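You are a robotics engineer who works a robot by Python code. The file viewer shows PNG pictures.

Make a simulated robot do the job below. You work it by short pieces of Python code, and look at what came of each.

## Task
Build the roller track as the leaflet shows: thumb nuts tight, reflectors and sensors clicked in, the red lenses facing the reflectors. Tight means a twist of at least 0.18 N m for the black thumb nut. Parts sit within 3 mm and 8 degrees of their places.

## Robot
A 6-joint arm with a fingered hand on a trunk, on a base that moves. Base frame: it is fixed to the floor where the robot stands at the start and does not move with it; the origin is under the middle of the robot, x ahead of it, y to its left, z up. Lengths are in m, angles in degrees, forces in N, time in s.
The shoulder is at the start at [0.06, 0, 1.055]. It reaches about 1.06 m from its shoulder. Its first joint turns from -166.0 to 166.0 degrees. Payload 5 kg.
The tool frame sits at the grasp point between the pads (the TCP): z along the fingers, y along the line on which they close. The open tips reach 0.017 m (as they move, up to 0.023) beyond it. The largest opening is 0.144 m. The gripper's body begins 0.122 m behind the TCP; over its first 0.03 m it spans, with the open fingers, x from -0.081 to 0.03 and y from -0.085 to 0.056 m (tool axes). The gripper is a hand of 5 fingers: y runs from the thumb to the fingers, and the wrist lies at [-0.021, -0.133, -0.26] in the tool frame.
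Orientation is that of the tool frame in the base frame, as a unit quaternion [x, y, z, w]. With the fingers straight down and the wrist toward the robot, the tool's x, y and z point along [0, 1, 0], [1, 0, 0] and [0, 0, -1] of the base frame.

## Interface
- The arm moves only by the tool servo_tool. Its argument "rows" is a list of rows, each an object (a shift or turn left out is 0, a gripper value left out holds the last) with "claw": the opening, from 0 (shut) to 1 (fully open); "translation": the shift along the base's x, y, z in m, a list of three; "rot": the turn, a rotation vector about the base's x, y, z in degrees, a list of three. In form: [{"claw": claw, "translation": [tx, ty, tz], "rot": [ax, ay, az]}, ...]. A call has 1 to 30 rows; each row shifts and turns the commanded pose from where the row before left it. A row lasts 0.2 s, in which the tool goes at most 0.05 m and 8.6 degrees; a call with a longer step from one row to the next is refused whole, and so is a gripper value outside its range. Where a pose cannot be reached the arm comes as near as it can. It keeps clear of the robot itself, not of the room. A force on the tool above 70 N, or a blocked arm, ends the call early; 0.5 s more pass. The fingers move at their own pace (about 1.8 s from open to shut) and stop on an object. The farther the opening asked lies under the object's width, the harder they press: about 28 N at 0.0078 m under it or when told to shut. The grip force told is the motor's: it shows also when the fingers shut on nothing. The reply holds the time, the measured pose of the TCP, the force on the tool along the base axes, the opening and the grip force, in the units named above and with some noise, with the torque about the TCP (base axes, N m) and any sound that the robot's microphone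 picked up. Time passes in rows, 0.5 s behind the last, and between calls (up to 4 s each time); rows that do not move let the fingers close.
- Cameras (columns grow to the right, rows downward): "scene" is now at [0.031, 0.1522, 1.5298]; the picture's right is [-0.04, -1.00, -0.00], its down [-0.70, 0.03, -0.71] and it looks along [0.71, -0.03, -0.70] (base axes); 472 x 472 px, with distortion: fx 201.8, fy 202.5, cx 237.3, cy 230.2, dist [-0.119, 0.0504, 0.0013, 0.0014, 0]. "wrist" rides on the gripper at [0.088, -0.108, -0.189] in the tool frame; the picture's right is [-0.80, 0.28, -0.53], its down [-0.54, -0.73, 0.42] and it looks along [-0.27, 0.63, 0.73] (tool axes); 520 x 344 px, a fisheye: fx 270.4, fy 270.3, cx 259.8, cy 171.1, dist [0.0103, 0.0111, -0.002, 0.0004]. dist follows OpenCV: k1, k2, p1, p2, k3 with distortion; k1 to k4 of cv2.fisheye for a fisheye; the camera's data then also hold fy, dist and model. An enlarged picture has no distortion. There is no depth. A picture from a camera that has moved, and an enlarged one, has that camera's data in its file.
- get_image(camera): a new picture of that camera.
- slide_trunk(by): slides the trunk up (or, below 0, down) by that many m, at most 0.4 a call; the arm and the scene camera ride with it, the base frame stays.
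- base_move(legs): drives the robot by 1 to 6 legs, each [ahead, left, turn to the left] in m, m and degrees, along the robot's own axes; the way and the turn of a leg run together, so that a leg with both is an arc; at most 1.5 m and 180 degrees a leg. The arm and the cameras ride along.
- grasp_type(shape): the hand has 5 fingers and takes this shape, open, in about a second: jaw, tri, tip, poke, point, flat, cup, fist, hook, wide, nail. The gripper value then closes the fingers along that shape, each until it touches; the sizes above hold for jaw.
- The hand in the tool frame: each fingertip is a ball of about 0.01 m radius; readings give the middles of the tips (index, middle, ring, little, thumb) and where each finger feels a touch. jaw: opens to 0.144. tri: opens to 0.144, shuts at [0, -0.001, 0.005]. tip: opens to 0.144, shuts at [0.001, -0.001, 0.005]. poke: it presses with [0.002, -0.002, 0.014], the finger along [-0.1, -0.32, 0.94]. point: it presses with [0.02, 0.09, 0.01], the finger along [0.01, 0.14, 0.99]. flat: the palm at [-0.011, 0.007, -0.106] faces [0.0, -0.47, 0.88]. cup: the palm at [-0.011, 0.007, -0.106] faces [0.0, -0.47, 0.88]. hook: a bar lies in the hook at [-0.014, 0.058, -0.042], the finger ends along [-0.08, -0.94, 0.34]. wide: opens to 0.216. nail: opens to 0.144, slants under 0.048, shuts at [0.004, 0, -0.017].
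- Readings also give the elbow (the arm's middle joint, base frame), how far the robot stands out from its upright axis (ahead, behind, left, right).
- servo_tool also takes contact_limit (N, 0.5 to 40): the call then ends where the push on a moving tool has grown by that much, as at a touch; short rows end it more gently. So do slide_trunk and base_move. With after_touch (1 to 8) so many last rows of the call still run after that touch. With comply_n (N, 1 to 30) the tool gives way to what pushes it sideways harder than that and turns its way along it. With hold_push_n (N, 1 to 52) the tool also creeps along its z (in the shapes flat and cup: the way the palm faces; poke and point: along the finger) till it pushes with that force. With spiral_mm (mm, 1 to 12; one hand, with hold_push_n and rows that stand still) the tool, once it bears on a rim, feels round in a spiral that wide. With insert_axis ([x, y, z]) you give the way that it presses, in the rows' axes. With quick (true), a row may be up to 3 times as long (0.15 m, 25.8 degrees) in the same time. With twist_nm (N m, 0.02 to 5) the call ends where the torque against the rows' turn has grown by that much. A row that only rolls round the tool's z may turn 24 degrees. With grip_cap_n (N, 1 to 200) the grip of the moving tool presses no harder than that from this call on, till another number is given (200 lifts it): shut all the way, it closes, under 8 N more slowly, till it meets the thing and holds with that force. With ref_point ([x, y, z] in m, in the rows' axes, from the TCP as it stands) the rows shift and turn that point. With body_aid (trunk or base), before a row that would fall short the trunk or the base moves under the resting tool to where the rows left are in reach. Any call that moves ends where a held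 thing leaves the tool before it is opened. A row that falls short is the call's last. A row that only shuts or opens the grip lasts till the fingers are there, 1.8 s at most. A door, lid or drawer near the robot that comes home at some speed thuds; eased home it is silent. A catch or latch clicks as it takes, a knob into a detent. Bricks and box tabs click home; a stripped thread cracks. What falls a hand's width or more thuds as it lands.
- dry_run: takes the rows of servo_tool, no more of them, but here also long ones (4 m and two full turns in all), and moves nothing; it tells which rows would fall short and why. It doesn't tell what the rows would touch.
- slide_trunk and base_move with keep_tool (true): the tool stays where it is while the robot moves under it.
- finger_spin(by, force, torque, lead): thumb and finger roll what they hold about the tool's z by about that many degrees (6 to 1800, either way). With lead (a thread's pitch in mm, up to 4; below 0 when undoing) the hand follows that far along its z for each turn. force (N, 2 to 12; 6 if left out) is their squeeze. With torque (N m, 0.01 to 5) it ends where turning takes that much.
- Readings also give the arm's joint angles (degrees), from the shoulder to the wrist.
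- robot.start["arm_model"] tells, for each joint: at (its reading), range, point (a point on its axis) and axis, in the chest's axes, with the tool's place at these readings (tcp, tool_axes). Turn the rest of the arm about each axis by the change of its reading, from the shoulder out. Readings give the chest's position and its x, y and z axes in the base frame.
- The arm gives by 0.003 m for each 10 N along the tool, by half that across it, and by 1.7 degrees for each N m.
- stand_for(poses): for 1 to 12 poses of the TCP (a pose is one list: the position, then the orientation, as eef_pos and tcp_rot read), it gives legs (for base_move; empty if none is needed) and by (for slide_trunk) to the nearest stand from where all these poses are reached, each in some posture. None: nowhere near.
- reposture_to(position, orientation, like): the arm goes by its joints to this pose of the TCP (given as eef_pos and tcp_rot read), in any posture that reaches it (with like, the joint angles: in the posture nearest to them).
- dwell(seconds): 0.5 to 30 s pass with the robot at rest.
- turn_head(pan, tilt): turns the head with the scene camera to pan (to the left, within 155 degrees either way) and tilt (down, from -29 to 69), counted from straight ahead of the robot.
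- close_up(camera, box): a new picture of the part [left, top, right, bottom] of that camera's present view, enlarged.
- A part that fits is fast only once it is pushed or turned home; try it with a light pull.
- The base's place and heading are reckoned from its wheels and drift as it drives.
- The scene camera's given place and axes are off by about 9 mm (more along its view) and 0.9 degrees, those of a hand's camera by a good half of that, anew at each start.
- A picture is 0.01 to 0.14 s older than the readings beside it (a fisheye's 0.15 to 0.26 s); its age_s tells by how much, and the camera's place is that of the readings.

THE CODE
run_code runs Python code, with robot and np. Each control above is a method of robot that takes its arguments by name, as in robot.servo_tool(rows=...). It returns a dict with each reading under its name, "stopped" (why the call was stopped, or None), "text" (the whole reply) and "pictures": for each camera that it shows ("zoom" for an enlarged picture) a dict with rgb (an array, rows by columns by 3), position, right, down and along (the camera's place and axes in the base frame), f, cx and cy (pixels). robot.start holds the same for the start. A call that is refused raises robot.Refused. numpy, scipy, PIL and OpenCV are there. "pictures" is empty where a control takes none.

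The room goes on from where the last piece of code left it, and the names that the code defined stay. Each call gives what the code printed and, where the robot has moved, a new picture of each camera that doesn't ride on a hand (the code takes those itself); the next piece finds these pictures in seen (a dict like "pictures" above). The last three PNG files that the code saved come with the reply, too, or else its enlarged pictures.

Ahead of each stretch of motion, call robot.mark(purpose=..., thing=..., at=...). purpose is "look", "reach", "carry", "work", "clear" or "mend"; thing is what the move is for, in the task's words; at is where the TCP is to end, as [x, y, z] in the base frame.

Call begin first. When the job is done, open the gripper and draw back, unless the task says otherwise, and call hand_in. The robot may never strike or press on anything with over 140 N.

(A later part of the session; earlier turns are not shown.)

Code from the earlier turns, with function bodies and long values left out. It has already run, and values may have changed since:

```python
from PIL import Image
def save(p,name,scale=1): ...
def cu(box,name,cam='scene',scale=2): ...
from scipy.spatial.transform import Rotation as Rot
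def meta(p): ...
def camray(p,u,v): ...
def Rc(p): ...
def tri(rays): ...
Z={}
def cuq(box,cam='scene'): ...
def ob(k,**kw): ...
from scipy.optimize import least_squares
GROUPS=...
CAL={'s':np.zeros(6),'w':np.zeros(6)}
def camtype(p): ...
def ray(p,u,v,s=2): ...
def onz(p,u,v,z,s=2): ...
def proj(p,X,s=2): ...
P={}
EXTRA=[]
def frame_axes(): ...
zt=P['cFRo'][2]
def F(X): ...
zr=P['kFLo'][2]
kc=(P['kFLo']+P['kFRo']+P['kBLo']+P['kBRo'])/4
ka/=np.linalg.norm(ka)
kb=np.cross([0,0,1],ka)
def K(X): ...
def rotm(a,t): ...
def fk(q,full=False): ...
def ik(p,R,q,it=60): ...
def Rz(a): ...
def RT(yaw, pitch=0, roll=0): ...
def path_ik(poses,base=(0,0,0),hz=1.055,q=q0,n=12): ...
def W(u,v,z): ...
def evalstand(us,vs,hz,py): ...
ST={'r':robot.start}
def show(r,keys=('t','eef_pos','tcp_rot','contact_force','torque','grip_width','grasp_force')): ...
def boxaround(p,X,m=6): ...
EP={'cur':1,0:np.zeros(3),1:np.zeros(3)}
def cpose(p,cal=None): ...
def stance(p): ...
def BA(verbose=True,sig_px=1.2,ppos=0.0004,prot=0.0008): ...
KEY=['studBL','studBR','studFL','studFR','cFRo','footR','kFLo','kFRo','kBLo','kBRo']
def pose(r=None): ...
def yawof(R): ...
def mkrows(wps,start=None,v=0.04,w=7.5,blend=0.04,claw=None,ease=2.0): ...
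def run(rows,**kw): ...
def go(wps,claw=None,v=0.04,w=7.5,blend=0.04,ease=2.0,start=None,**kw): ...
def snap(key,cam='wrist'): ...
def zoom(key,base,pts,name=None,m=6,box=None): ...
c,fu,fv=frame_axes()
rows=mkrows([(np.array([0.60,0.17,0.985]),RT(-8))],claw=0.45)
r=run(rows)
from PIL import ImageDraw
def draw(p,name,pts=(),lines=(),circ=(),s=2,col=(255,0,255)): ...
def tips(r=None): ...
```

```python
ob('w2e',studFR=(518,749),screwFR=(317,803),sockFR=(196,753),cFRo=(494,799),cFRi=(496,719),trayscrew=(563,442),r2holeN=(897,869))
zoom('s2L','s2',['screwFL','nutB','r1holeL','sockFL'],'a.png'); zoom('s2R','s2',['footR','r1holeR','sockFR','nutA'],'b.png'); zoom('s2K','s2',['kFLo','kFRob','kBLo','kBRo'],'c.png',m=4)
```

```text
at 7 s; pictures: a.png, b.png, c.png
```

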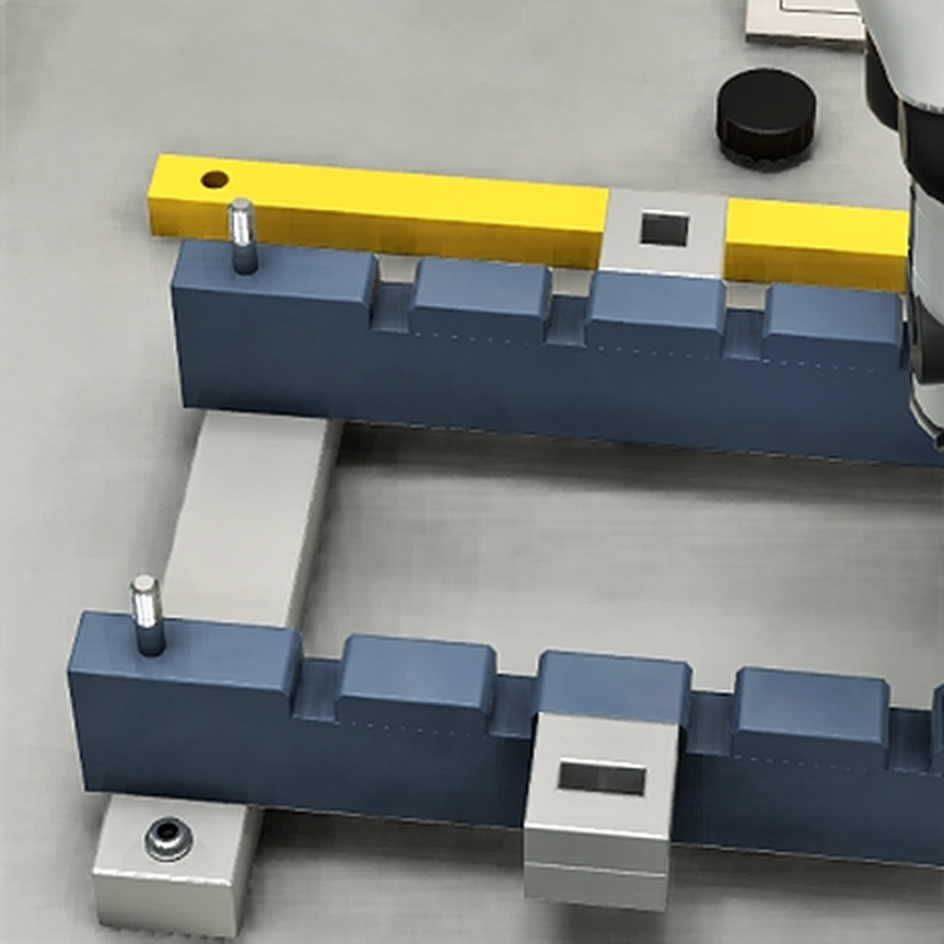

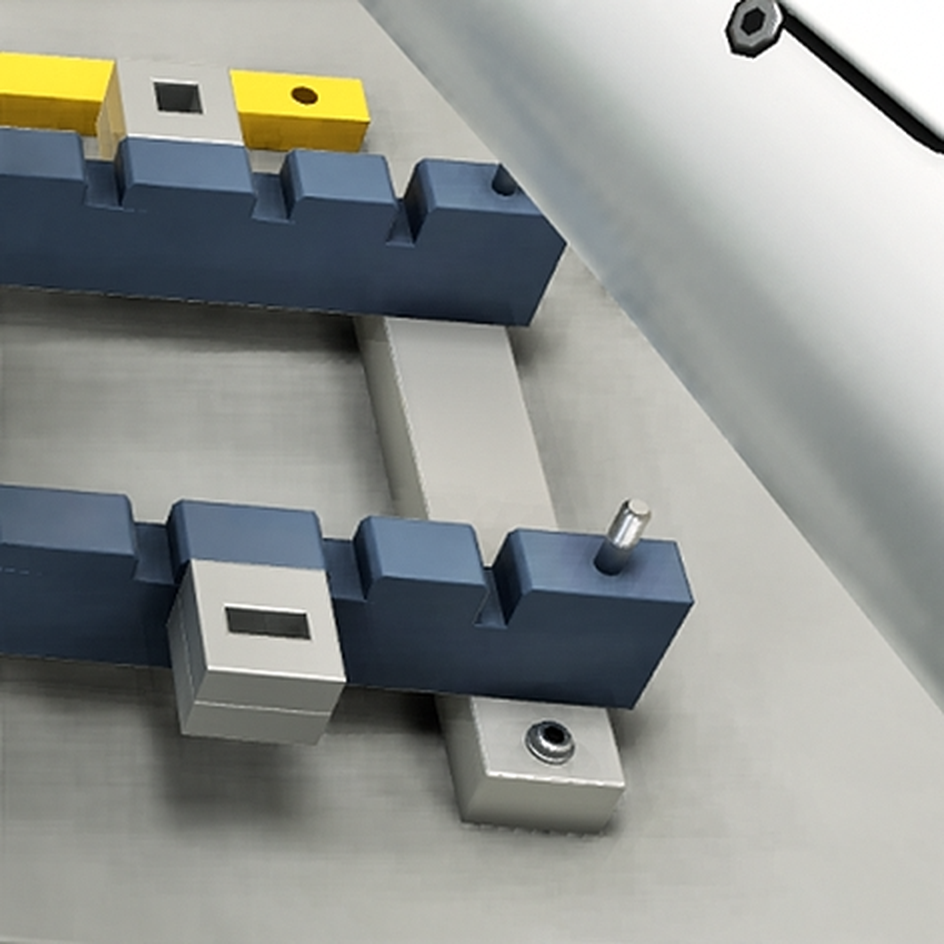

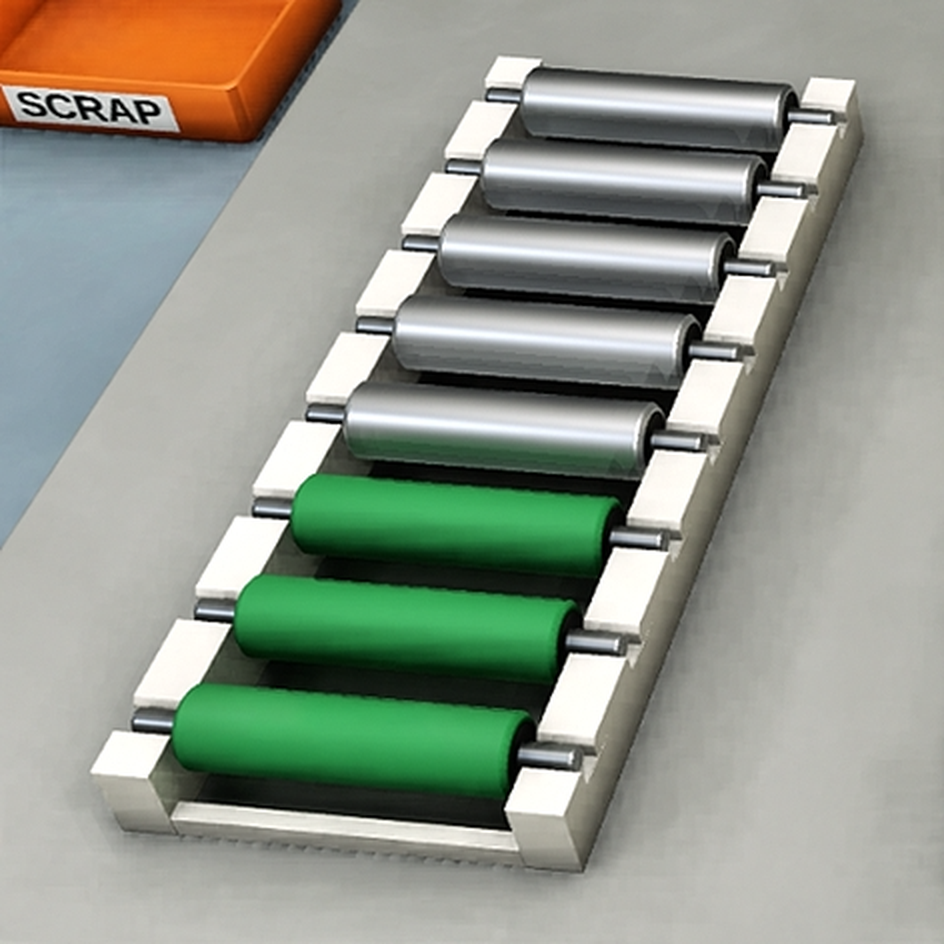

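```python
ob('s2L',studBL=(240,204),studFL=(145,582),screwFL=(168,831),r1holeL=(215,180),sockBL=(665,229),sockFL=(602,776),nutB=(766,97),cBLi=(172,285),cBLo=(182,239),cFLo=(67,671),cFLi=(82,612))
ob('s2R',studFR=(637,508),screwFR=(554,734),r1holeR=(305,96),sockBR=(178,97),sockFR=(267,622),cFRo=(693,602),cFRi=(678,541),footR=(607,834))
ob('s2K',kFLo=(91,772),kFLi=(149,777),kFRi=(505,810),kFRo=(565,816),kFRob=(583,871),kBLo=(498,56),kBRo=(856,80),kBRi=(810,77))
TIPOBS=[('w2d',0,515,154),('w2d',1,648,233)]
def tipres(getX,cw):
    out=[]
    for k,i,u,v in TIPOBS:
        p=Z[k]; X=tips(p['rd'])[i]; R=Rc(p); o=np.array(p['position'])+R@cw[3:]; R2=R@Rot.from_rotvec(cw[:3]).as_matrix()
        Xc=(X-o)@R2; xy=camray(p,(u+.5)/2-.5,(v+.5)/2-.5); out+=list((Xc[:2]-xy[:2]*Xc[2])/0.0007)
    return np.array(out)
EXTRA[:]=[tipres]
BA(KEY)
def rack_axes():
    kc=(P['kFLo']+P['kFRo']+P['kBLo']+P['kBRo'])/4; ka=P['kBLo']+P['kBRo']-P['kFLo']-P['kFRo']; ka[2]=0; ka/=np.linalg.norm(ka); return kc,ka,np.cross([0,0,1],ka)
def upd():
    global c,fu,fv,zt,kc,ka,kb,zr,FY,KY
    c,fu,fv=frame_axes(); zt=P['cFRo'][2]; kc,ka,kb=rack_axes(); zr=kc[2]; FY=np.degrees(np.arctan2(fv[1],fv[0])); KY=np.degrees(np.arctan2(ka[1],ka[0]))
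    print('frame',c,FY,zt,'rack',kc,KY)
upd()
for n in ['studBL','studBR','studFL','studFR','sockBL','sockBR','sockFL','sockFR','cFRo','cFRi','cBLo','cBLi','footR']: print(n,F(P[n]))
for n in ['kFLo','kFLi','kFRi','kFRo','kBLo','kBRo','kBRi']: print(n,K(P[n]))
```

```text
rms px 0.8457142545981947 EP [array([-4.4253, -1.6585,  0.2551])]
s [0.7138 0.1117 0.0928] [11.1577 -0.3269 10.4977]
w [-0.2869  0.1728  0.5775] [-3.6554  0.1261 -0.5808]
sd w [0.1123 0.093  0.1031] [0.6683 0.7941 3.9973]
  big ('trayFL', 'w0b', 160, 411) [-5.2651 -0.9261]
  big ('nutB', 's2L', 766, 97) [1.1089 3.5043]
cFRo [ 0.5031 -0.0462  0.8979] [2.3 1.7 2.8]
footR [ 0.4837 -0.0394  0.8391] [2.3 1.7 2.9]
kBLo [0.894  0.5445 0.8641] [2.5 2.3 2.9]
kBRo [0.8753 0.4141 0.8641] [2.3 2.1 2.9]
kFLo [0.5737 0.5902 0.8641] [2.4 2.4 2.9]
kFRo [0.5548 0.4604 0.8641] [2.3 2.1 2.9]
studBL [0.6789 0.3197 0.9179] [2.2 1.9 2.8]
studBR [ 0.625  -0.0481  0.9179] [2.2 1.6 2.8]
studFL [0.5671 0.336  0.918 ] [2.2 1.9 2.8]
studFR [ 0.5133 -0.0316  0.9178] [2.3 1.7 2.8]
adj s0R [ 0.04  -0.021  0.076] [0.36 0.47 0.29]
adj s1 [-0.024  0.002 -0.038] [-0.26 -0.1   0.21]
adj s2 [-0.014  0.014 -0.025] [-0.07 -0.39 -0.63]
adj w0a [ 0.075 -0.024 -0.004] [-0.39 -0.49  0.36]
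adj w1 [-0.012 -0.014  0.019] [ 0.65  1.   -0.13]
adj w2 [-0.046  0.044 -0.026] [-0.17 -0.16 -0.2 ]
frame [0.5961 0.144  0.9179] -8.329339201168748 0.8979419358512033 rack [0.7244 0.5023 0.8641] -8.178424127246098
studBL [-185.8479   56.531    19.9986]
studBR [185.8955  56.485   19.9612]
studFL [-185.7633  -56.531    20.0497]
studFR [185.7157 -56.485   19.8749]
sockBL [-90.9127  79.7892   0.2372]
sockBR [111.0206  79.7331   0.1646]
sockFL [-91.026  -79.9025   0.2175]
sockFR [110.9766 -79.7677   0.1297]
cFRo [201.7115 -64.4646   0.    ]
cFRi [201.9966 -48.6252   0.0283]
cBLo [-201.9287   64.4336   -0.0104]
cBLi [-201.6605   48.488     0.0396]
footR [197.7526 -84.6654 -58.8037]
kFLo [-161.7318   65.5773   -0.0058]
kFLi [-161.1631   49.1506   -0.0132]
kFRi [-161.8057  -49.216    -0.011 ]
kFRo [-161.9507  -65.5773    0.008 ]
kBLo [161.8402  65.8335   0.0114]
kBRo [161.8423 -65.8335  -0.0136]
kBRi [161.6746 -49.4481   0.0058]
at 7 s; pictures: none, as the robot has not moved
```

```python
pitch=0.04045
def rollerpos(i): return kc+ka*pitch*(i-3.5)+kb*0.0005+np.array([0,0,-0.003])
X=rollerpos(0)
robot.mark(purpose='reach',thing='green roller',at=[float(x) for x in X+[0,0,0.013]])
r=go([(np.array([0.59,0.43,0.97]),RT(KY)),(X+[0,0,0.055],RT(KY))],claw=0.2,blend=0.08); print(X+[0,0,0.055],r['fingertips'],r['joint angles'])
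snap('w3'); snap('s3','scene'); save(Z['w3'],'a.png',2)
zoom('w3a','w3',None,box=[170,130,350,310]); draw(Z['w3a'],'b.png',pts=['kFLo','kFLi','kFRi','kFRo'],circ=[(t,0.01) for t in tips()[[0,1,4]]])
zoom('s3h','s3',list(tips())+[X,'kFLo','kFRob'],m=5); draw(Z['s3h'],'c.png',circ=[(t,0.01) for t in tips()[[0,1,4]]])
```

```text
t 10.2 p [0.5841 0.5223 0.9155] yaw -8.35 zax [0.0034 0.0083] F [0.2, -0.7, 0.2] T [0.0, 0.0, 0.0] w 0.0295 g 0.1 ["joints allow a turn about the tool's z of: [100.0, -40.0]"]
[0.5844 0.5229 0.9161] [[0.0119, 0.0251, 0.0051], [-0.0119, 0.0241, 0.0046], [-0.0346, -0.0108, -0.0779], [-0.0514, -0.0123, -0.0874], [-0.0001, -0.0265, 0.0038]] [-53.4, 6.7, 0.0, 105.1, -57.6, 65.2, 63.8]
at 10 s; pictures: scene, a.png, b.png, c.png
```

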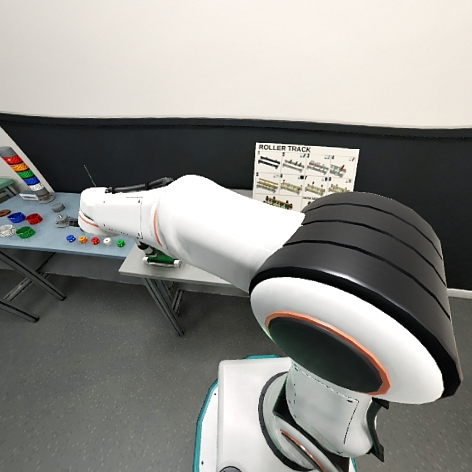

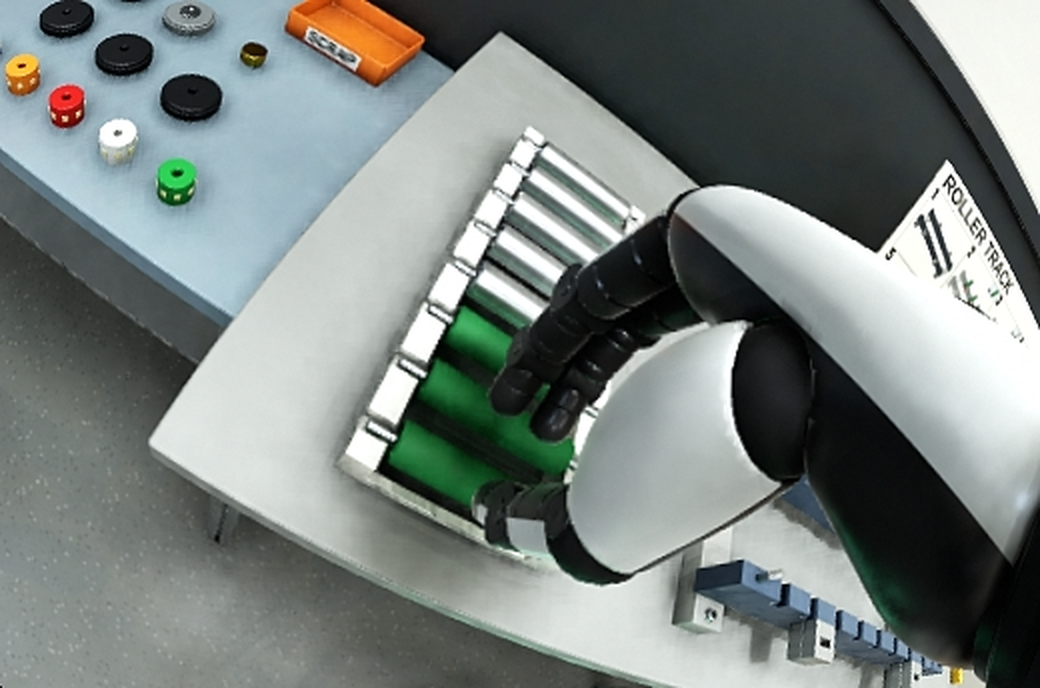

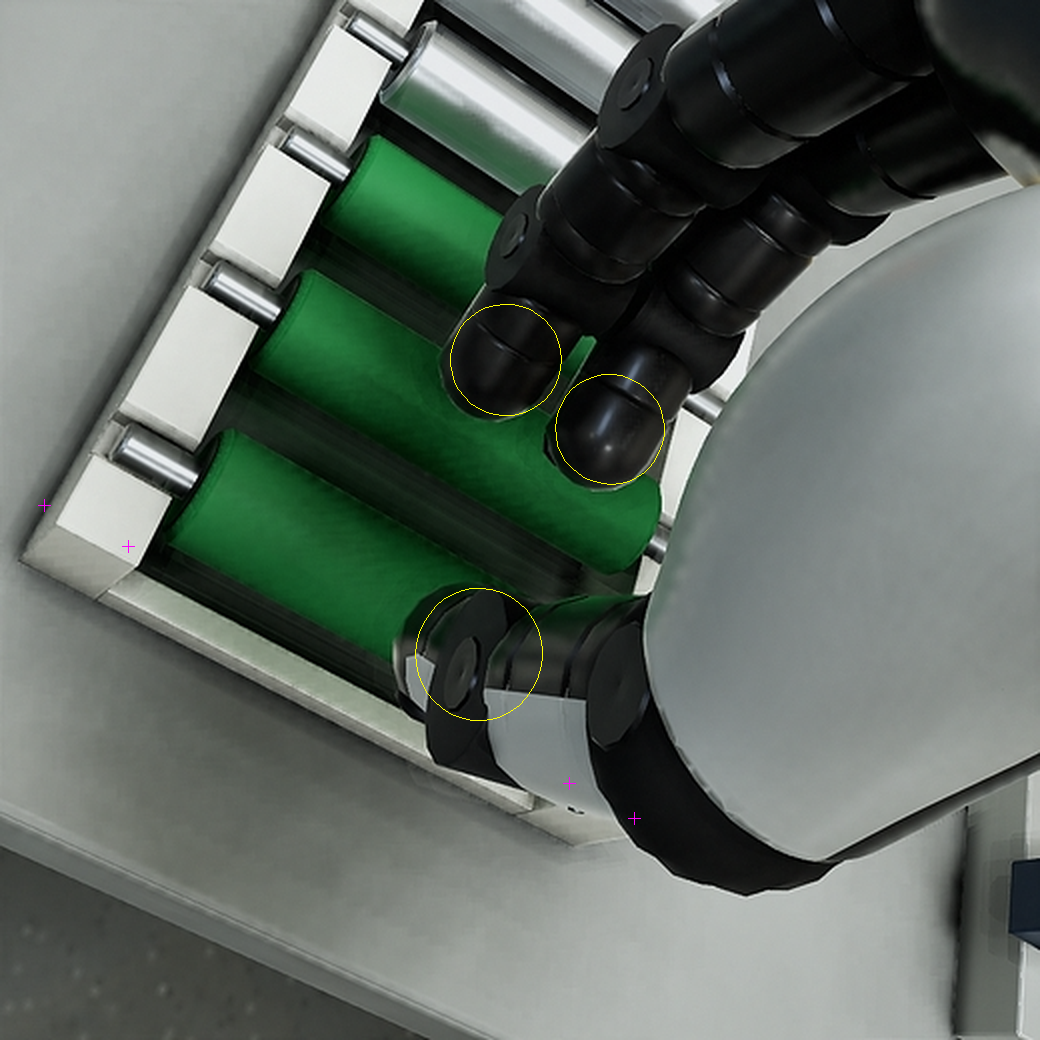

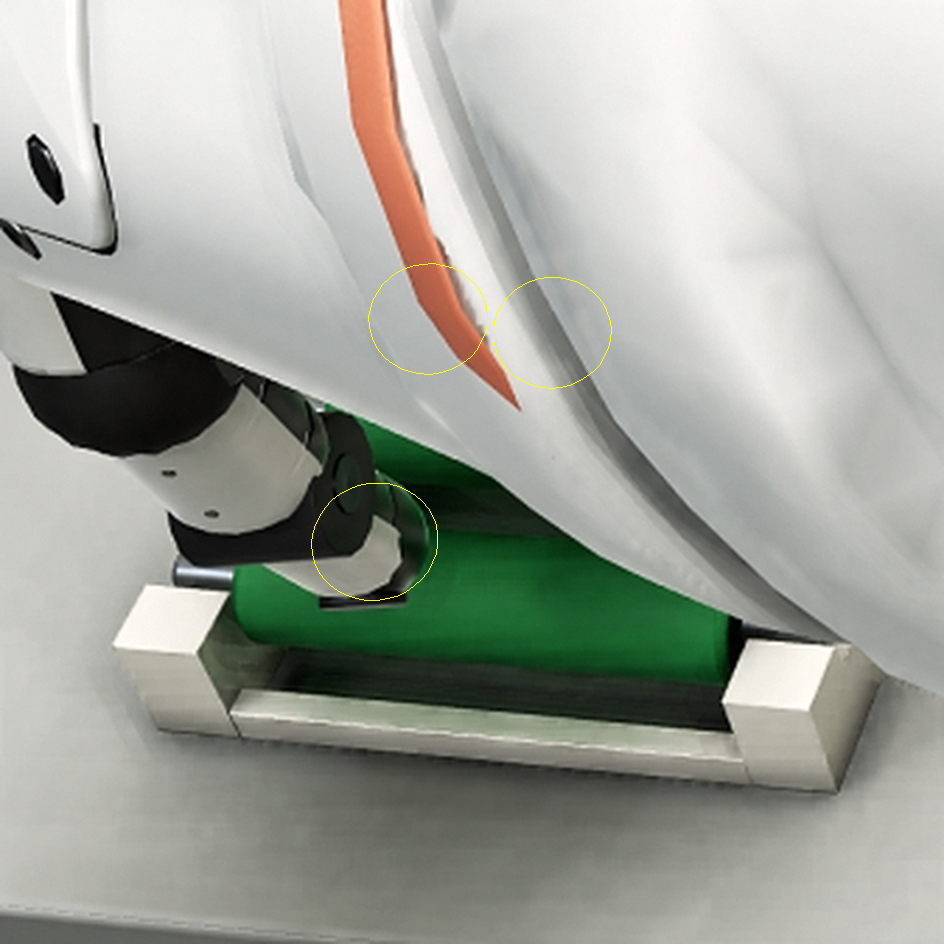

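```python
def mount(p,rd):
    pp,R=pose(rd); return R.T@(np.array(p['position'])-pp), R.T@Rc(p)
for k,rd in [('w0',robot.start),('w2',Z['w2']['rd']),('w3',Z['w3']['rd']),('w3a',Z['w3']['rd'])]:
    t,Rm=mount(Z[k],rd); print(k,Z[k]['position'],Z[k]['along'],t,np.degrees(Rot.from_matrix(Rm).as_rotvec()))
zoom('w3b','w3',None,'a.png',box=[230,50,330,150]); zoom('w3c','w3',None,'b.png',box=[330,260,430,344])
for k in ['w3b','w3c']: print(Z[k]['position'],Z[k]['along'])
print(Z['w3']['rd']['chest position'],Z['w3']['rd']['chest axes'],Z['s3']['position'],Z['s3']['along'],Z['s2']['position'],Z['s2']['along'])
```

```text
w0 [ 0.3401 -0.1708  1.2772] [ 0.6257 -0.2675 -0.7328] [ 0.0867 -0.1082 -0.1892] [-35.029   45.7581 142.2154]
w2 [0.5068 0.2726 1.1717] [ 0.5831 -0.36   -0.7283] [ 0.0867 -0.1075 -0.1893] [-35.3929  45.9711 142.2702]
w3 [0.4879 0.6228 1.1046] [ 0.5837 -0.3496 -0.7329] [ 0.0871 -0.1094 -0.1886] [-35.0804  45.8047 142.0985]
w3a [0.4879 0.6228 1.1046] [ 0.5837 -0.3496 -0.7329] [ 0.0871 -0.1094 -0.1886] [-35.0804  45.8047 142.0985]
[0.4879 0.6228 1.1046] [ 0.5837 -0.3496 -0.7329]
[0.4879 0.6228 1.1046] [ 0.5837 -0.3496 -0.7329]
[0.105, 0.1346, 0.9453] [[1.0, 0.0034, -0.0004], [-0.0034, 1.0, -0.0014], [0.0004, 0.0014, 1.0]] [0.1358 0.2885 1.4193] [ 0.7101 -0.0249 -0.7037] [0.1355 0.2872 1.4194] [ 0.7103 -0.0243 -0.7035]
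at 10 s; pictures: a.png, b.png
```

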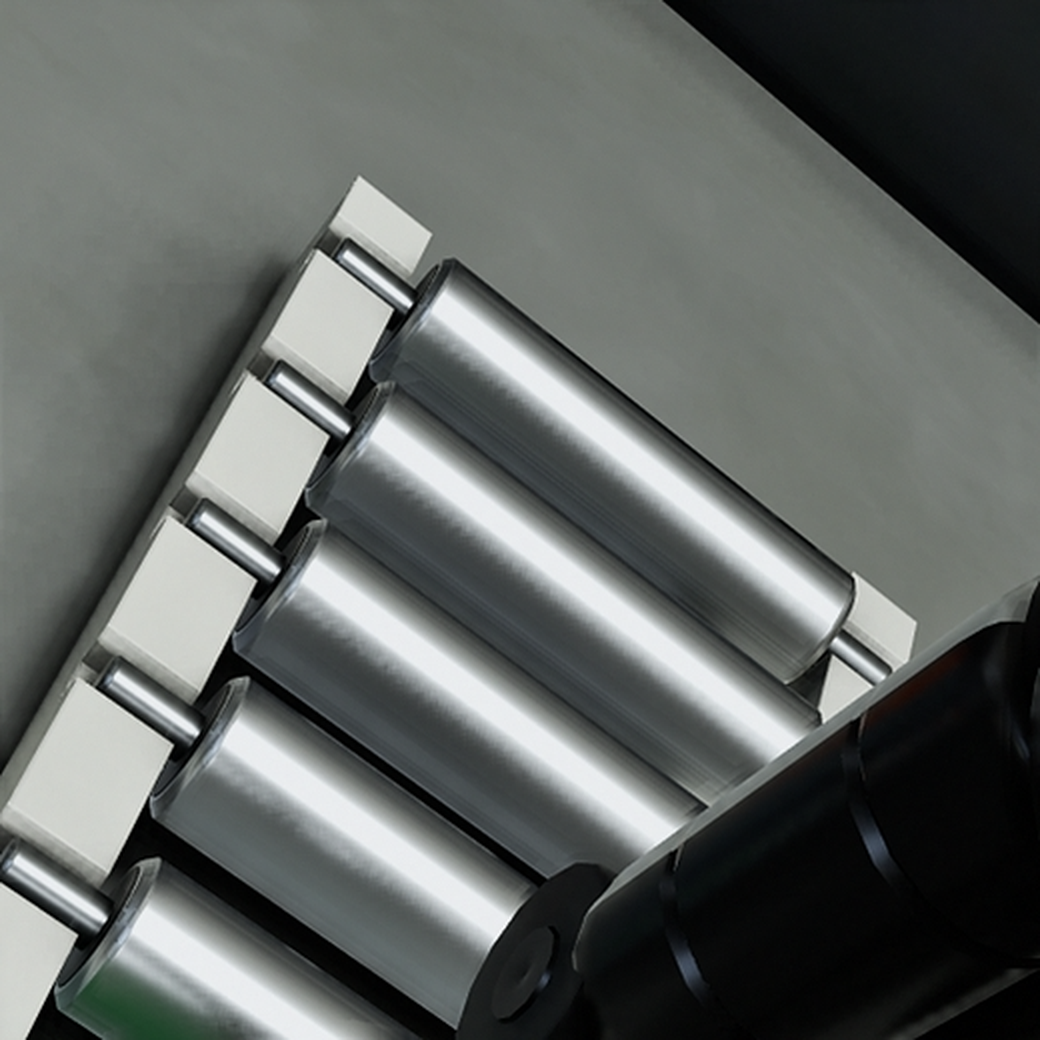

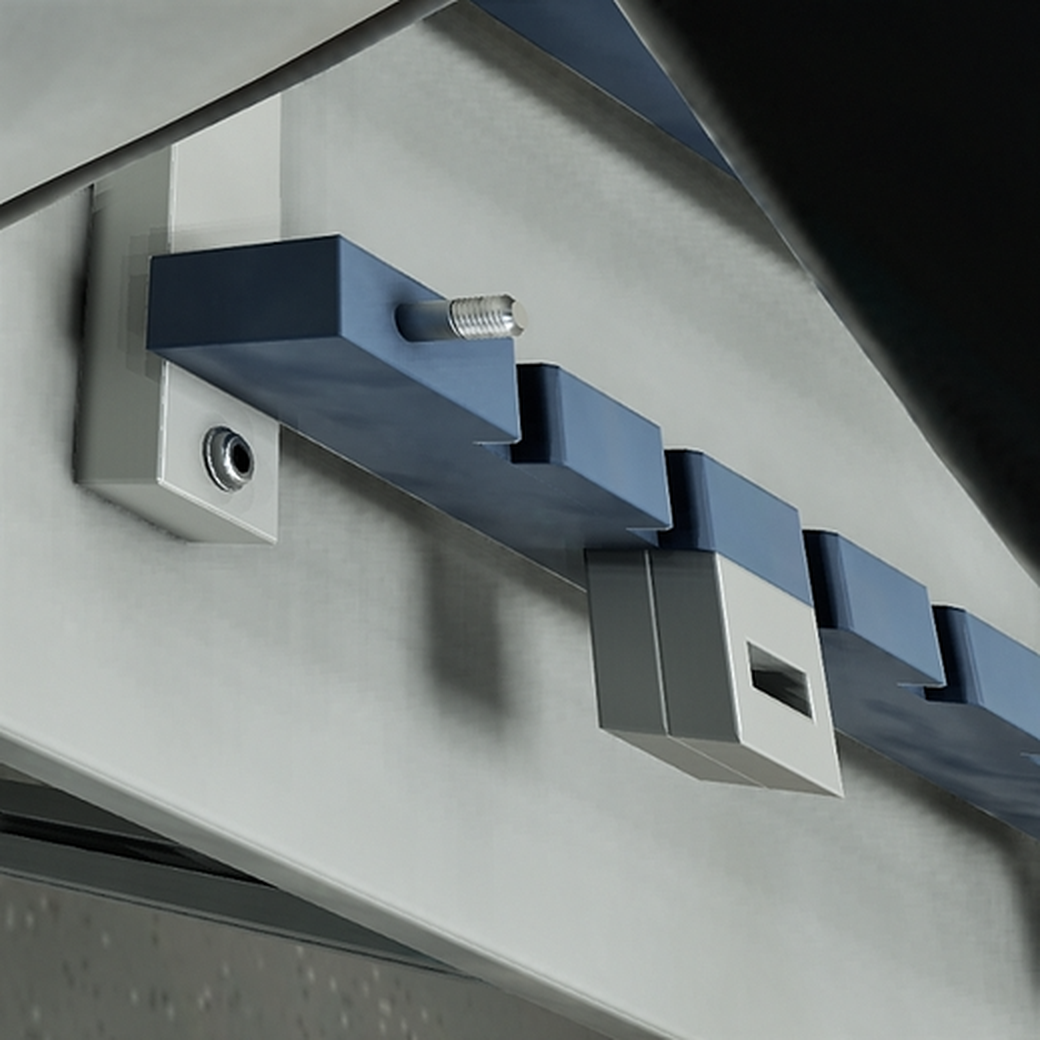

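```python
ob('w3a',kFLo=(56,522),kFLi=(136,567),kFRob=(577,846))
ob('w3b',kBLo=(360,176),kBRo=(917,622),kBRi=(858,572))
ob('w3c',studFL=(520,318),screwFL=(241,459),sockFL=(780,680),cFLo=(339,336),cFLi=(338,235))
ob('s3h',kFLo=(114,646),kFLi=(197,651),kFRi=(722,701),kFRo=(810,709),kFRob=(839,793))
TIPOBS+=[('w3a',0,499,363),('w3a',1,604,433)]
MT=np.array([0.087,-0.1083,-0.189]); MR=Rot.from_rotvec(np.radians([-35.1,45.82,142.18])).as_matrix()
def tipres(getX,cw):
    out=[]
    for k,i,u,v in TIPOBS:
        p=Z[k]; X=np.array(p['rd']['fingertips'][i]); o=MT+MR@cw[3:]; R2=MR@Rot.from_rotvec(cw[:3]).as_matrix()
        Xc=(X-o)@R2; xy=camray(p,(u+.5)/2-.5,(v+.5)/2-.5); out+=list((Xc[:2]-xy[:2]*Xc[2])/0.0007)
    return np.array(out)
EXTRA[:]=[tipres]
BA(KEY); print(tipres(None,CAL['w'])*0.7); upd()
for n in ['studBL','studFR','sockBL','sockFR','cFRo','cFRi','footR']: print(n,F(P[n]))
for n in ['kFLo','kFLi','kFRi','kBRo']: print(n,K(P[n]))
```

```text
rms px 0.8643432352928921 EP [array([-2.9824, -1.0426,  0.2673])]
s [ 0.6214 -0.0537 -0.0774] [15.2663 -1.4164 12.0923]
w [-0.1938 -0.0047  0.3986] [-1.7845  0.5027  0.2525]
sd w [0.0765 0.0625 0.0614] [0.495  0.6267 3.6392]
  big ('trayFL', 'w0b', 160, 411) [-5.3117 -0.9172]
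  big ('nutB', 's2L', 766, 97) [1.0542 3.5033]
cFRo [ 0.5037 -0.0471  0.8998] [2.1 1.6 2.7]
footR [ 0.4843 -0.0405  0.841 ] [2.1 1.6 2.7]
kBLo [0.8895 0.542  0.866 ] [2.  1.6 2.8]
kBRo [0.8719 0.4127 0.8658] [2.  1.6 2.8]
kFLo [0.5715 0.5866 0.8659] [1.9 1.6 2.8]
kFRo [0.5532 0.4574 0.8659] [2.  1.6 2.8]
studBL [0.6769 0.3177 0.9198] [1.9 1.5 2.7]
studBR [ 0.6249 -0.0484  0.9198] [2.1 1.5 2.7]
studFL [0.5654 0.3334 0.92  ] [1.9 1.6 2.7]
studFR [ 0.5138 -0.0325  0.9197] [2.1 1.6 2.7]
adj s0R [ 0.043 -0.02   0.068] [0.26 0.4  0.32]
adj s1 [-0.012  0.    -0.031] [-0.1  -0.02  0.11]
adj s2 [-0.004  0.004 -0.019] [-0.11 -0.28 -0.33]
adj s3 [-0.025  0.011 -0.006] [-0.03 -0.13 -0.11]
adj w0a [ 0.063 -0.024 -0.009] [-0.28 -0.41  0.32]
adj w1 [-0.02  -0.017  0.023] [ 1.06  1.41 -0.21]
adj w3 [ 0.051 -0.013  0.013] [ 0.25  0.19 -0.19]
adj w2 [-0.104  0.07  -0.035] [-1.04 -0.56  0.1 ]
[ 0.5551 -0.0024  0.5832 -0.6047 -0.5791  0.3526 -0.7103  0.306 ]
frame [0.5952 0.1426 0.9198] -8.058473979353995 0.8998022529713734 rack [0.7215 0.4997 0.8659] -7.9885616385012
studBL [-184.8914   56.2648   20.0352]
studFR [184.7302 -56.1323  19.8743]
sockBL [-90.4892  79.4351   0.226 ]
sockFR [110.3476 -79.2662   0.1515]
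cFRo [200.6641 -64.0727   0.    ]
cFRi [200.9539 -48.3135   0.0198]
footR [196.745  -84.142  -58.8102]
kFLo [-160.6511   65.2514   -0.0027]
kFLi [-160.4668   49.1789    0.0223]
kFRi [-160.7411  -48.9721    0.0355]
kBRo [161.0316 -65.27    -0.1175]
at 10 s; pictures: none, as the robot has not moved
```

```python
SIL=[('w3a',0,[(300,467),(480,569)],[(200,563),(380,660)]),('w3a',1,[(340,286),(430,340)],[(280,381),(560,543)]),('w3a',2,[(400,149),(490,206)],[(345,238),(450,298)]),
     ('s2K',0,[(260,689),(480,705)],[(240,773),(460,796)]),('s2K',1,[(320,580),(520,596)],[(300,660),(500,679)]),('w3b',7,[(520,309),(800,529)],[]),('w2c',7,[(730,368),(880,484)],[])]
def silres(x,sil=SIL):
    a0,pt,z,rad=x; out=[]
    for k,i,up,lo in sil:
        C=kc+ka*(a0+pt*i)+[0,0,z]
        for u,v in up+lo:
            o,d=ray(Z[k],u,v); n=np.cross(d,kb); n/=np.linalg.norm(n); out.append(abs((C-o)@n)-rad)
    return np.array(out)*1000
s=least_squares(silres,[-0.141,0.0402,-0.003,0.0115],x_scale=0.001); print(s.x*1000,np.round(s.fun,2))
za=zr+s.x[2]
for k,pts in [('w3a',[(121,443),(211,276),(289,142)]),('w3b',[(343,251),(273,373),(196,514),(107,674)]),('w2c',[(130,1006),(324,898),(483,811),(607,742),(714,683),(799,633),(874,590),(942,553)])]:
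    for u,v in pts: print(k,np.round(K(onz(Z[k],u,v,za)),1))
# frame slots: bottom corners seen in w2b/w2a
for k,pts in [('w2b',[(360,607),(410,637),(569,732),(615,762),(764,851),(807,876)]),('w2a',[(505,388),(554,410),(726,487),(771,506)])]:
    for u,v in pts:
        o,d=ray(Z[k],u,v); vv=0.0483 if k=='w2b' else -0.0642; X=o+d*(vv-(o-c)@fv)/(d@fv); print(k,np.round(F(X),1))
for u,v in [(372,329),(408,331),(547,343),(583,345),(723,357),(759,359)]:
    o,d=ray(Z['s2L'],u,v); X=o+d*(0.0483-(o-c)@fv)/(d@fv); print(np.round(F(X),1))
for u,v in [(84,205),(118,207),(252,218),(286,220),(387,241),(413,243)]:
    o,d=ray(Z['s2R'],u,v); X=o+d*(0.0483-(o-c)@fv)/(d@fv); print(np.round(F(X),1))
```

```text
[-141.1262   40.       -1.6054   11.6514] [ 0.12  0.22  0.52  0.6   0.09  0.36 -0.59 -1.03 -0.07  0.35  0.09 -1.07 -0.42  0.42  0.07  0.93 -0.38 -0.18 -0.    0.49 -0.08  0.5   0.5  -1.45]
w3a [-141.4   61.8   -1.6]
w3a [-101.2   62.2   -1.6]
w3a [-61.8  61.4  -1.6]
w3b [141.   61.4  -1.6]
w3b [100.6  61.8  -1.6]
w3b [60.  61.7 -1.6]
w3b [19.5 61.9 -1.6]
w2c [-140.7  -61.    -1.6]
w2c [-100.8  -61.3   -1.6]
w2c [-59.9 -61.8  -1.6]
w2c [-20.5 -62.1  -1.6]
w2c [ 20.4 -62.6  -1.6]
w2c [ 60.  -62.   -1.6]
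w2c [100.3 -61.8  -1.6]
w2c [141.7 -62.3  -1.6]
w2b [-155.6   48.3   -7.8]
w2b [-146.2   48.3   -7.7]
w2b [-115.4   48.3   -7.5]
w2b [-105.9   48.3   -8.2]
w2b [-74.9  48.3  -7.9]
w2b [-65.7  48.3  -7.6]
w2a [-155.1  -64.2   -8.3]
w2a [-146.6  -64.2   -7.9]
w2a [-115.1  -64.2   -6.6]
w2a [-106.6  -64.2   -5.1]
[-154.9   48.3   -8.8]
[-146.6   48.3   -8.5]
[-114.7   48.3   -8.9]
[-106.5   48.3   -8.7]
[-74.7  48.3  -9. ]
[-66.5  48.3  -8.8]
[86.2 48.3 -9.1]
[94.3 48.3 -8.9]
[126.4  48.3  -9.1]
[134.4  48.3  -8.9]
[159.6  48.3 -13.4]
[165.8  48.3 -13.4]
at 10 s; pictures: none, as the robot has not moved
```

```python
MT=np.array([0.0867,-0.1082,-0.1891]); MR=Rot.from_rotvec(np.radians([-35.05,45.78,142.18])).as_matrix()
BA(False); upd()
def camtool():
    cw=CAL['w']; return MT+MR@cw[3:], MR@Rot.from_rotvec(cw[:3]).as_matrix()
def tcp_map(p):
    o,R=cpose(p); t,Rm=camtool(); Rt=R@Rm.T; return o-Rt@t,Rt
def now(key='tmp'):
    p=snap(key); return tcp_map(p)
def prp(pr,lab=''): print(lab,pr[0],'yaw %.2f'%yawof(pr[1]),'zax',pr[1][:,2])
prp(tcp_map(Z['w3']),'map'); prp(pose(),'read')
pitch=0.0402; RR=0.0116
def rollerpos(i): return kc+ka*pitch*(i-3.5)+np.array([0,0,-0.002])
TILT=-10
def pickpose(i,h=0.0086):
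    R=RT(KY,TILT); Ft=rollerpos(i)+ka*pitch/2+[0,0,h]
    return Ft-R@np.array([0,0.0216,0.0048]),R
pp,R=pickpose(0); print(pp)
st=tcp_map(Z['w3'])
r=go([(pp+[0,0,0.012],R)],claw=0.163,start=st,v=0.02,w=4); print(r['fingertips'])
st=now('w4'); prp(st); print('want',pp+[0,0,0.012],R[:,2])
z=zoom('w4a','w4',None,box=[170,130,350,310])
def cyl(C,ax,rad,L,p):
    o,_=cpose(p); d=C-o; d-=ax*(d@ax); D=np.linalg.norm(d); d/=D; n=np.cross(ax,d); s=rad/D; out=[]
    for sg in(1,-1):
        e=rad*(sg*n*np.sqrt(1-s*s)-d*s); out.append([C+e-ax*L/2,C+e+ax*L/2])
    e1=np.cross(ax,[0,0,1.]); e1/=np.linalg.norm(e1); e2=np.cross(ax,e1)
    for sg in(1,-1): out.append([C+sg*ax*L/2+rad*(np.cos(t)*e1+np.sin(t)*e2) for t in np.linspace(0,2*np.pi,30)])
    return out
def tipsm(p): 
    pp,R=tcp_map(p); return pp+np.array(p['rd']['fingertips'])@R.T
draw(z,'a.png',pts=['kFLo','kFLi'],lines=cyl(rollerpos(0),kb,RR,0.093,z)+cyl(rollerpos(1),kb,RR,0.093,z),circ=[(t,0.01) for t in tipsm(z)[[0,1,4]]])
```

```text
rms px 0.8643470798993245 EP [array([-2.9828, -1.0408,  0.2673])]
s [ 0.6215 -0.0526 -0.0763] [15.1044 -1.431  12.1363]
w [-0.1946 -0.0041  0.3998] [-1.9085  0.4008  0.2464]
sd w [0.0765 0.0625 0.0614] [0.4958 0.6267 3.6407]
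  big ('trayFL', 'w0b', 160, 411) [-5.3116 -0.9172]
  big ('nutB', 's2L', 766, 97) [1.0541 3.5041]
frame [0.5953 0.1427 0.9198] -8.0600783731116 0.8997844686382354 rack [0.7215 0.4998 0.8659] -7.990094556798922
map [0.5835 0.5232 0.9149] yaw -8.28 zax [ 0.004   0.0083 -1.    ]
read [0.5841 0.5223 0.9155] yaw -8.35 zax [ 0.0034  0.0083 -1.    ]
[0.5802 0.5197 0.8734]
t 11.5 p [0.5795 0.5171 0.8885] yaw -7.88 zax [ 0.1719 -0.0274] F [1.0, -0.4, -0.1] T [-0.04, 0.01, -0.01] w 0.0235 g 0.1 ["joints allow a turn about the tool's z of: [170.0, -40.0]"]
[[0.0113, 0.0225, 0.0053], [-0.0118, 0.0224, 0.0054], [-0.0352, -0.0095, -0.0792], [-0.0514, -0.0123, -0.0874], [-0.0008, -0.023, 0.0039]]
 [0.58   0.5176 0.8891] yaw -8.02 zax [ 0.1739 -0.0275 -0.9844]
want [0.5802 0.5197 0.8854] [ 0.172  -0.0241 -0.9848]
at 12 s; pictures: scene, a.png
```

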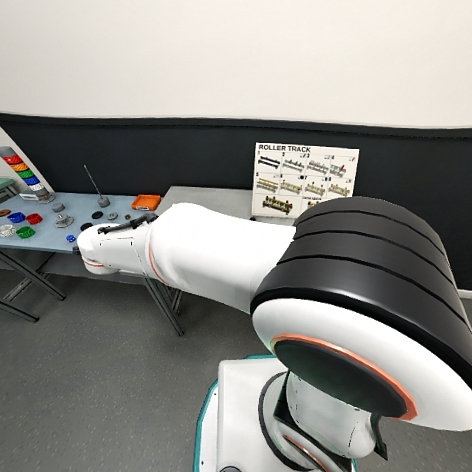

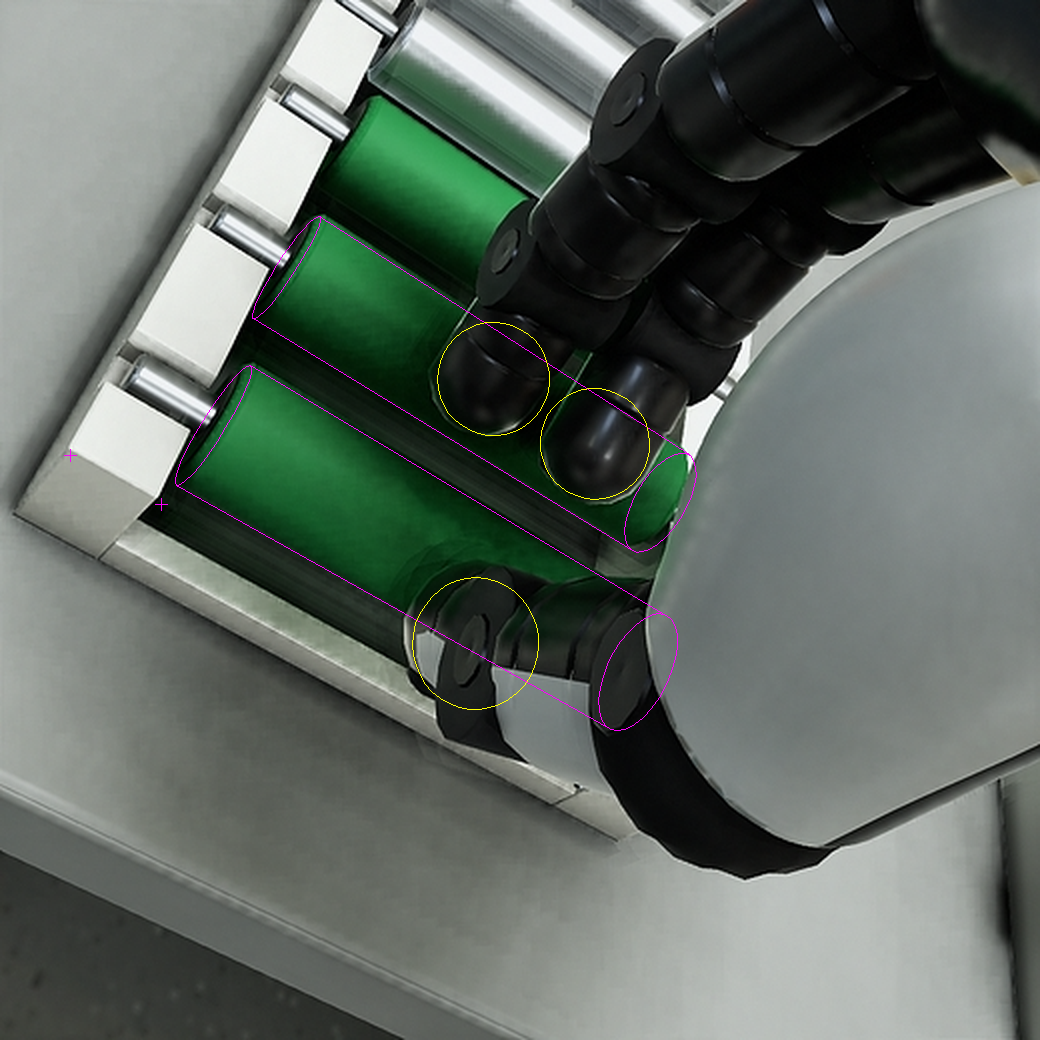

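```python
prp(now())
d=robot.dry_run(rows=[{'translation':[0,0,0]}]); print(d)
print(tips(ST['r']))
```

```text
[0.58   0.5176 0.8891] yaw -8.02 zax [ 0.1739 -0.0275 -0.9844]
{'stopped': None, 'text': 'every row is in reach\nfingertips at the last pose, as now bent (base frame): [[0.604, 0.527, 0.885], [0.601, 0.503, 0.885], [0.552, 0.487, 0.964], [0.546, 0.471, 0.972], [0.558, 0.521, 0.88]]', 'every row is in reach': '', 'fingertips at the last pose, as now bent (base frame)': [[0.604, 0.527, 0.885], [0.601, 0.503, 0.885], [0.552, 0.487, 0.964], [0.546, 0.471, 0.972], [0.558, 0.521, 0.88]], 'pictures': {}}
[[0.6039 0.5251 0.8872]
 [0.6007 0.5022 0.8871]
 [0.5518 0.4857 0.965 ]
 [0.5454 0.4702 0.9726]
 [0.5576 0.5193 0.8807]]
at 12 s; pictures: scene
```

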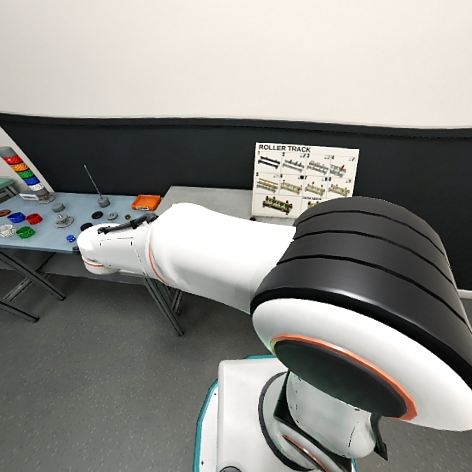

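```python
st=now()
r=go([(pp+[0,0,0.007],R),(pp+[0,0,-0.002],R)],start=st,v=0.004,blend=0.003,ease=0.5,contact_limit=2.5); print(r['text'])
st=now('w5'); prp(st); print('want',pp)
z=zoom('w5a','w5',None,box=[170,130,350,310])
draw(z,'a.png',pts=['kFLo','kFLi'],lines=cyl(rollerpos(0),kb,RR,0.093,z)+cyl(rollerpos(1),kb,RR,0.093,z),circ=[(t,0.01) for t in tipsm(z)[[0,1,4]]])
for t in tipsm(z)[[0,1,4]]: print(K(t)-K(rollerpos(0)))
```

```text
t 13.3 p [0.5813 0.5208 0.8758] yaw -7.94 zax [ 0.1687 -0.0301] F [-0.1, -0.2, 0.1] T [0.02, -0.03, 0.0] w 0.0238 g 0.1 ['touch: [-, [-0.0122, 0.0321, 0.0108], -, -, -]', "joints allow a turn about the tool's z of: [160.0, -40.0]", "stopped in row 6: the force on the tool changed by as much as was asked; the commanded pose now lies on the row's line, as far along as the tool got"]
t: 13.3
eef_pos: [0.5813, 0.5208, 0.8758]
tcp_rot: [0.752, 0.654, 0.054, 0.067]
contact_force: [-0.1, -0.2, 0.1]
torque: [0.02, -0.03, 0.0]
grip_width: 0.0238
grasp_force: 0.1
shape: tri
fingertips: [[0.0113, 0.0225, 0.0053], [-0.012, 0.0217, 0.0048], [-0.0352, -0.0095, -0.0792], [-0.0514, -0.0123, -0.0874], [-0.0008, -0.023, 0.0039]]
touch: [-, [-0.0122, 0.0321, 0.0108], -, -, -]
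joint angles: [-58.3, 7.7, 0.0, 113.8, -73.9, 62.0, 83.9]
elbow: [0.2092, 0.2074, 1.293]
joints allow a turn about the tool's z of: [160.0, -40.0]
trunk travel left (down, up): [-0.354, 0.236]
robot x, y, heading: [0.1077, 0.1348, 0.1]
stands out: [0.546, 0.319, 0.513, 0.319]
chest position: [0.1049, 0.1347, 0.9453]
chest axes: [[1.0, 0.0034, -0.0003], [-0.0034, 1.0, -0.0014], [0.0003, 0.0014, 1.0]]
head pan, tilt: [-2.1, 44.7]
stopped in row 6: the force on the tool changed by as much as was asked; the commanded pose now lies on the row's line, as far along as the tool got
 [0.5807 0.5211 0.8755] yaw -8.03 zax [ 0.17   -0.0283 -0.985 ]
want [0.5802 0.5197 0.8734]
[21.3613 12.7703 10.2772]
[ 20.4539 -10.5268  10.7308]
[-23.7168   0.7071   3.8688]
at 13 s; pictures: scene, a.png
```

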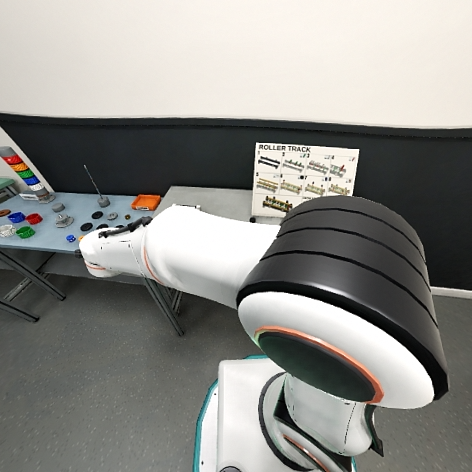

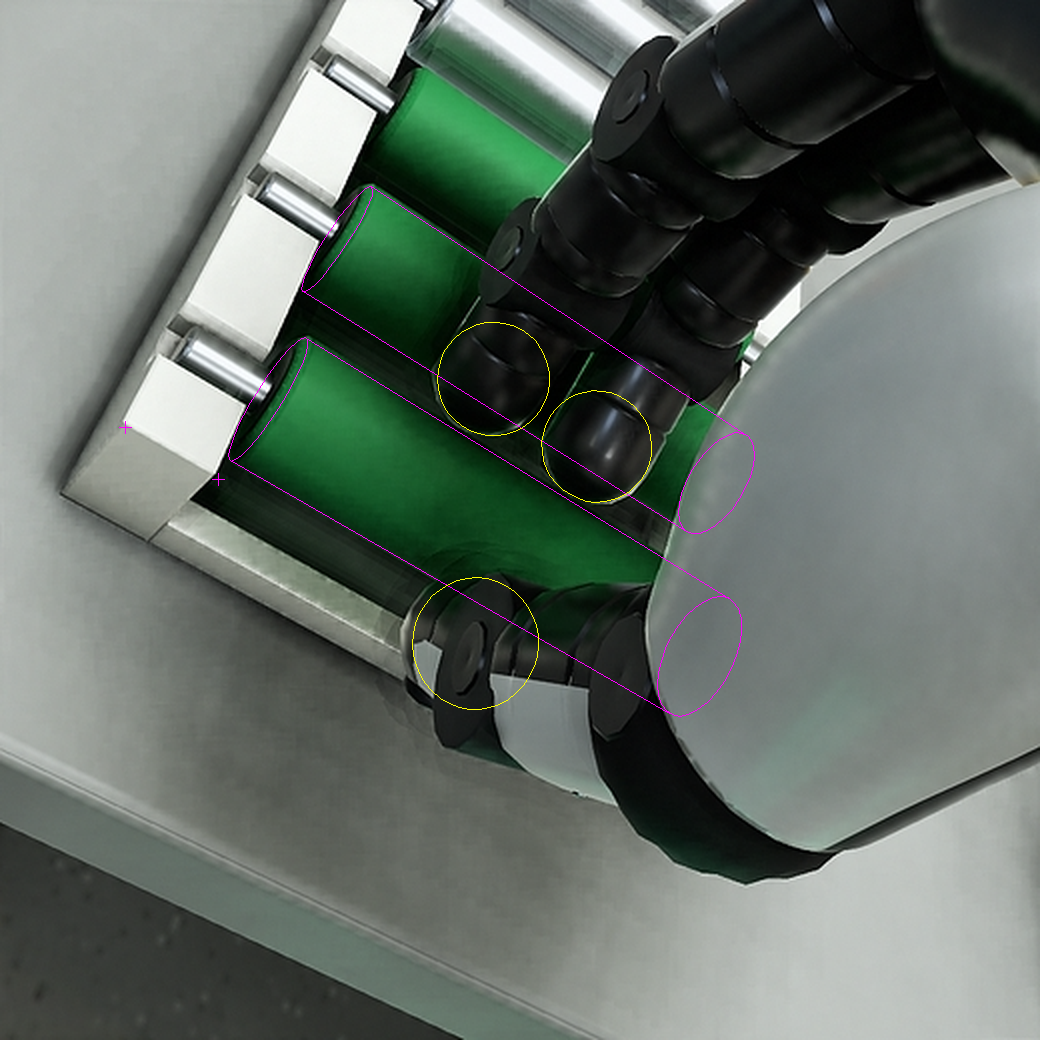

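```python
r=run([{'claw':0.0,'translation':[float(x) for x in -0.0008*ka-0.001*kb+[0,0,-0.0006]]},{'claw':0.0}],grip_cap_n=10); print(r['fingertips'])
st=now('w6'); prp(st)
z=zoom('w6a','w6',None,box=[170,130,350,310])
draw(z,'a.png',pts=['kFLo','kFLi'],lines=cyl(rollerpos(0),kb,RR,0.093,z)+cyl(rollerpos(1),kb,RR,0.093,z),circ=[(t,0.01) for t in tipsm(z)[[0,1,4]]])
for t in tipsm(z)[[0,1,4]]: print(K(t)-K(rollerpos(0)))
print('roller in tool',st[1].T@(rollerpos(0)-st[0]),st[1].T@kb)
```

```text
t 14.1 p [0.5789 0.5189 0.8755] yaw -7.94 zax [ 0.1687 -0.0301] F [2.0, -0.2, 1.9] T [0.03, -0.05, 0.0] w 0.0177 g 10.1 ['touch: [[0.0136, 0.012, 0.0085], [-0.0122, 0.0121, 0.0081], -, -, [0.0, -0.0104, 0.0068]]', "joints allow a turn about the tool's z of: [160.0, -40.0]"]
[[0.0122, 0.0203, 0.007], [-0.0124, 0.019, 0.0059], [-0.0349, -0.0095, -0.0796], [-0.0512, -0.0108, -0.089], [0.0002, -0.019, 0.0039]]
 [0.5789 0.5204 0.8759] yaw -8.10 zax [ 0.1727 -0.0268 -0.9846]
[17.7899 12.6696  8.6644]
[ 16.259  -11.9249   9.5733]
[-21.4757   0.7551   4.875 ]
roller in tool [-0.0005  0.0013  0.0125] [ 1.     -0.002  -0.0025]
at 14 s; pictures: scene, a.png
```

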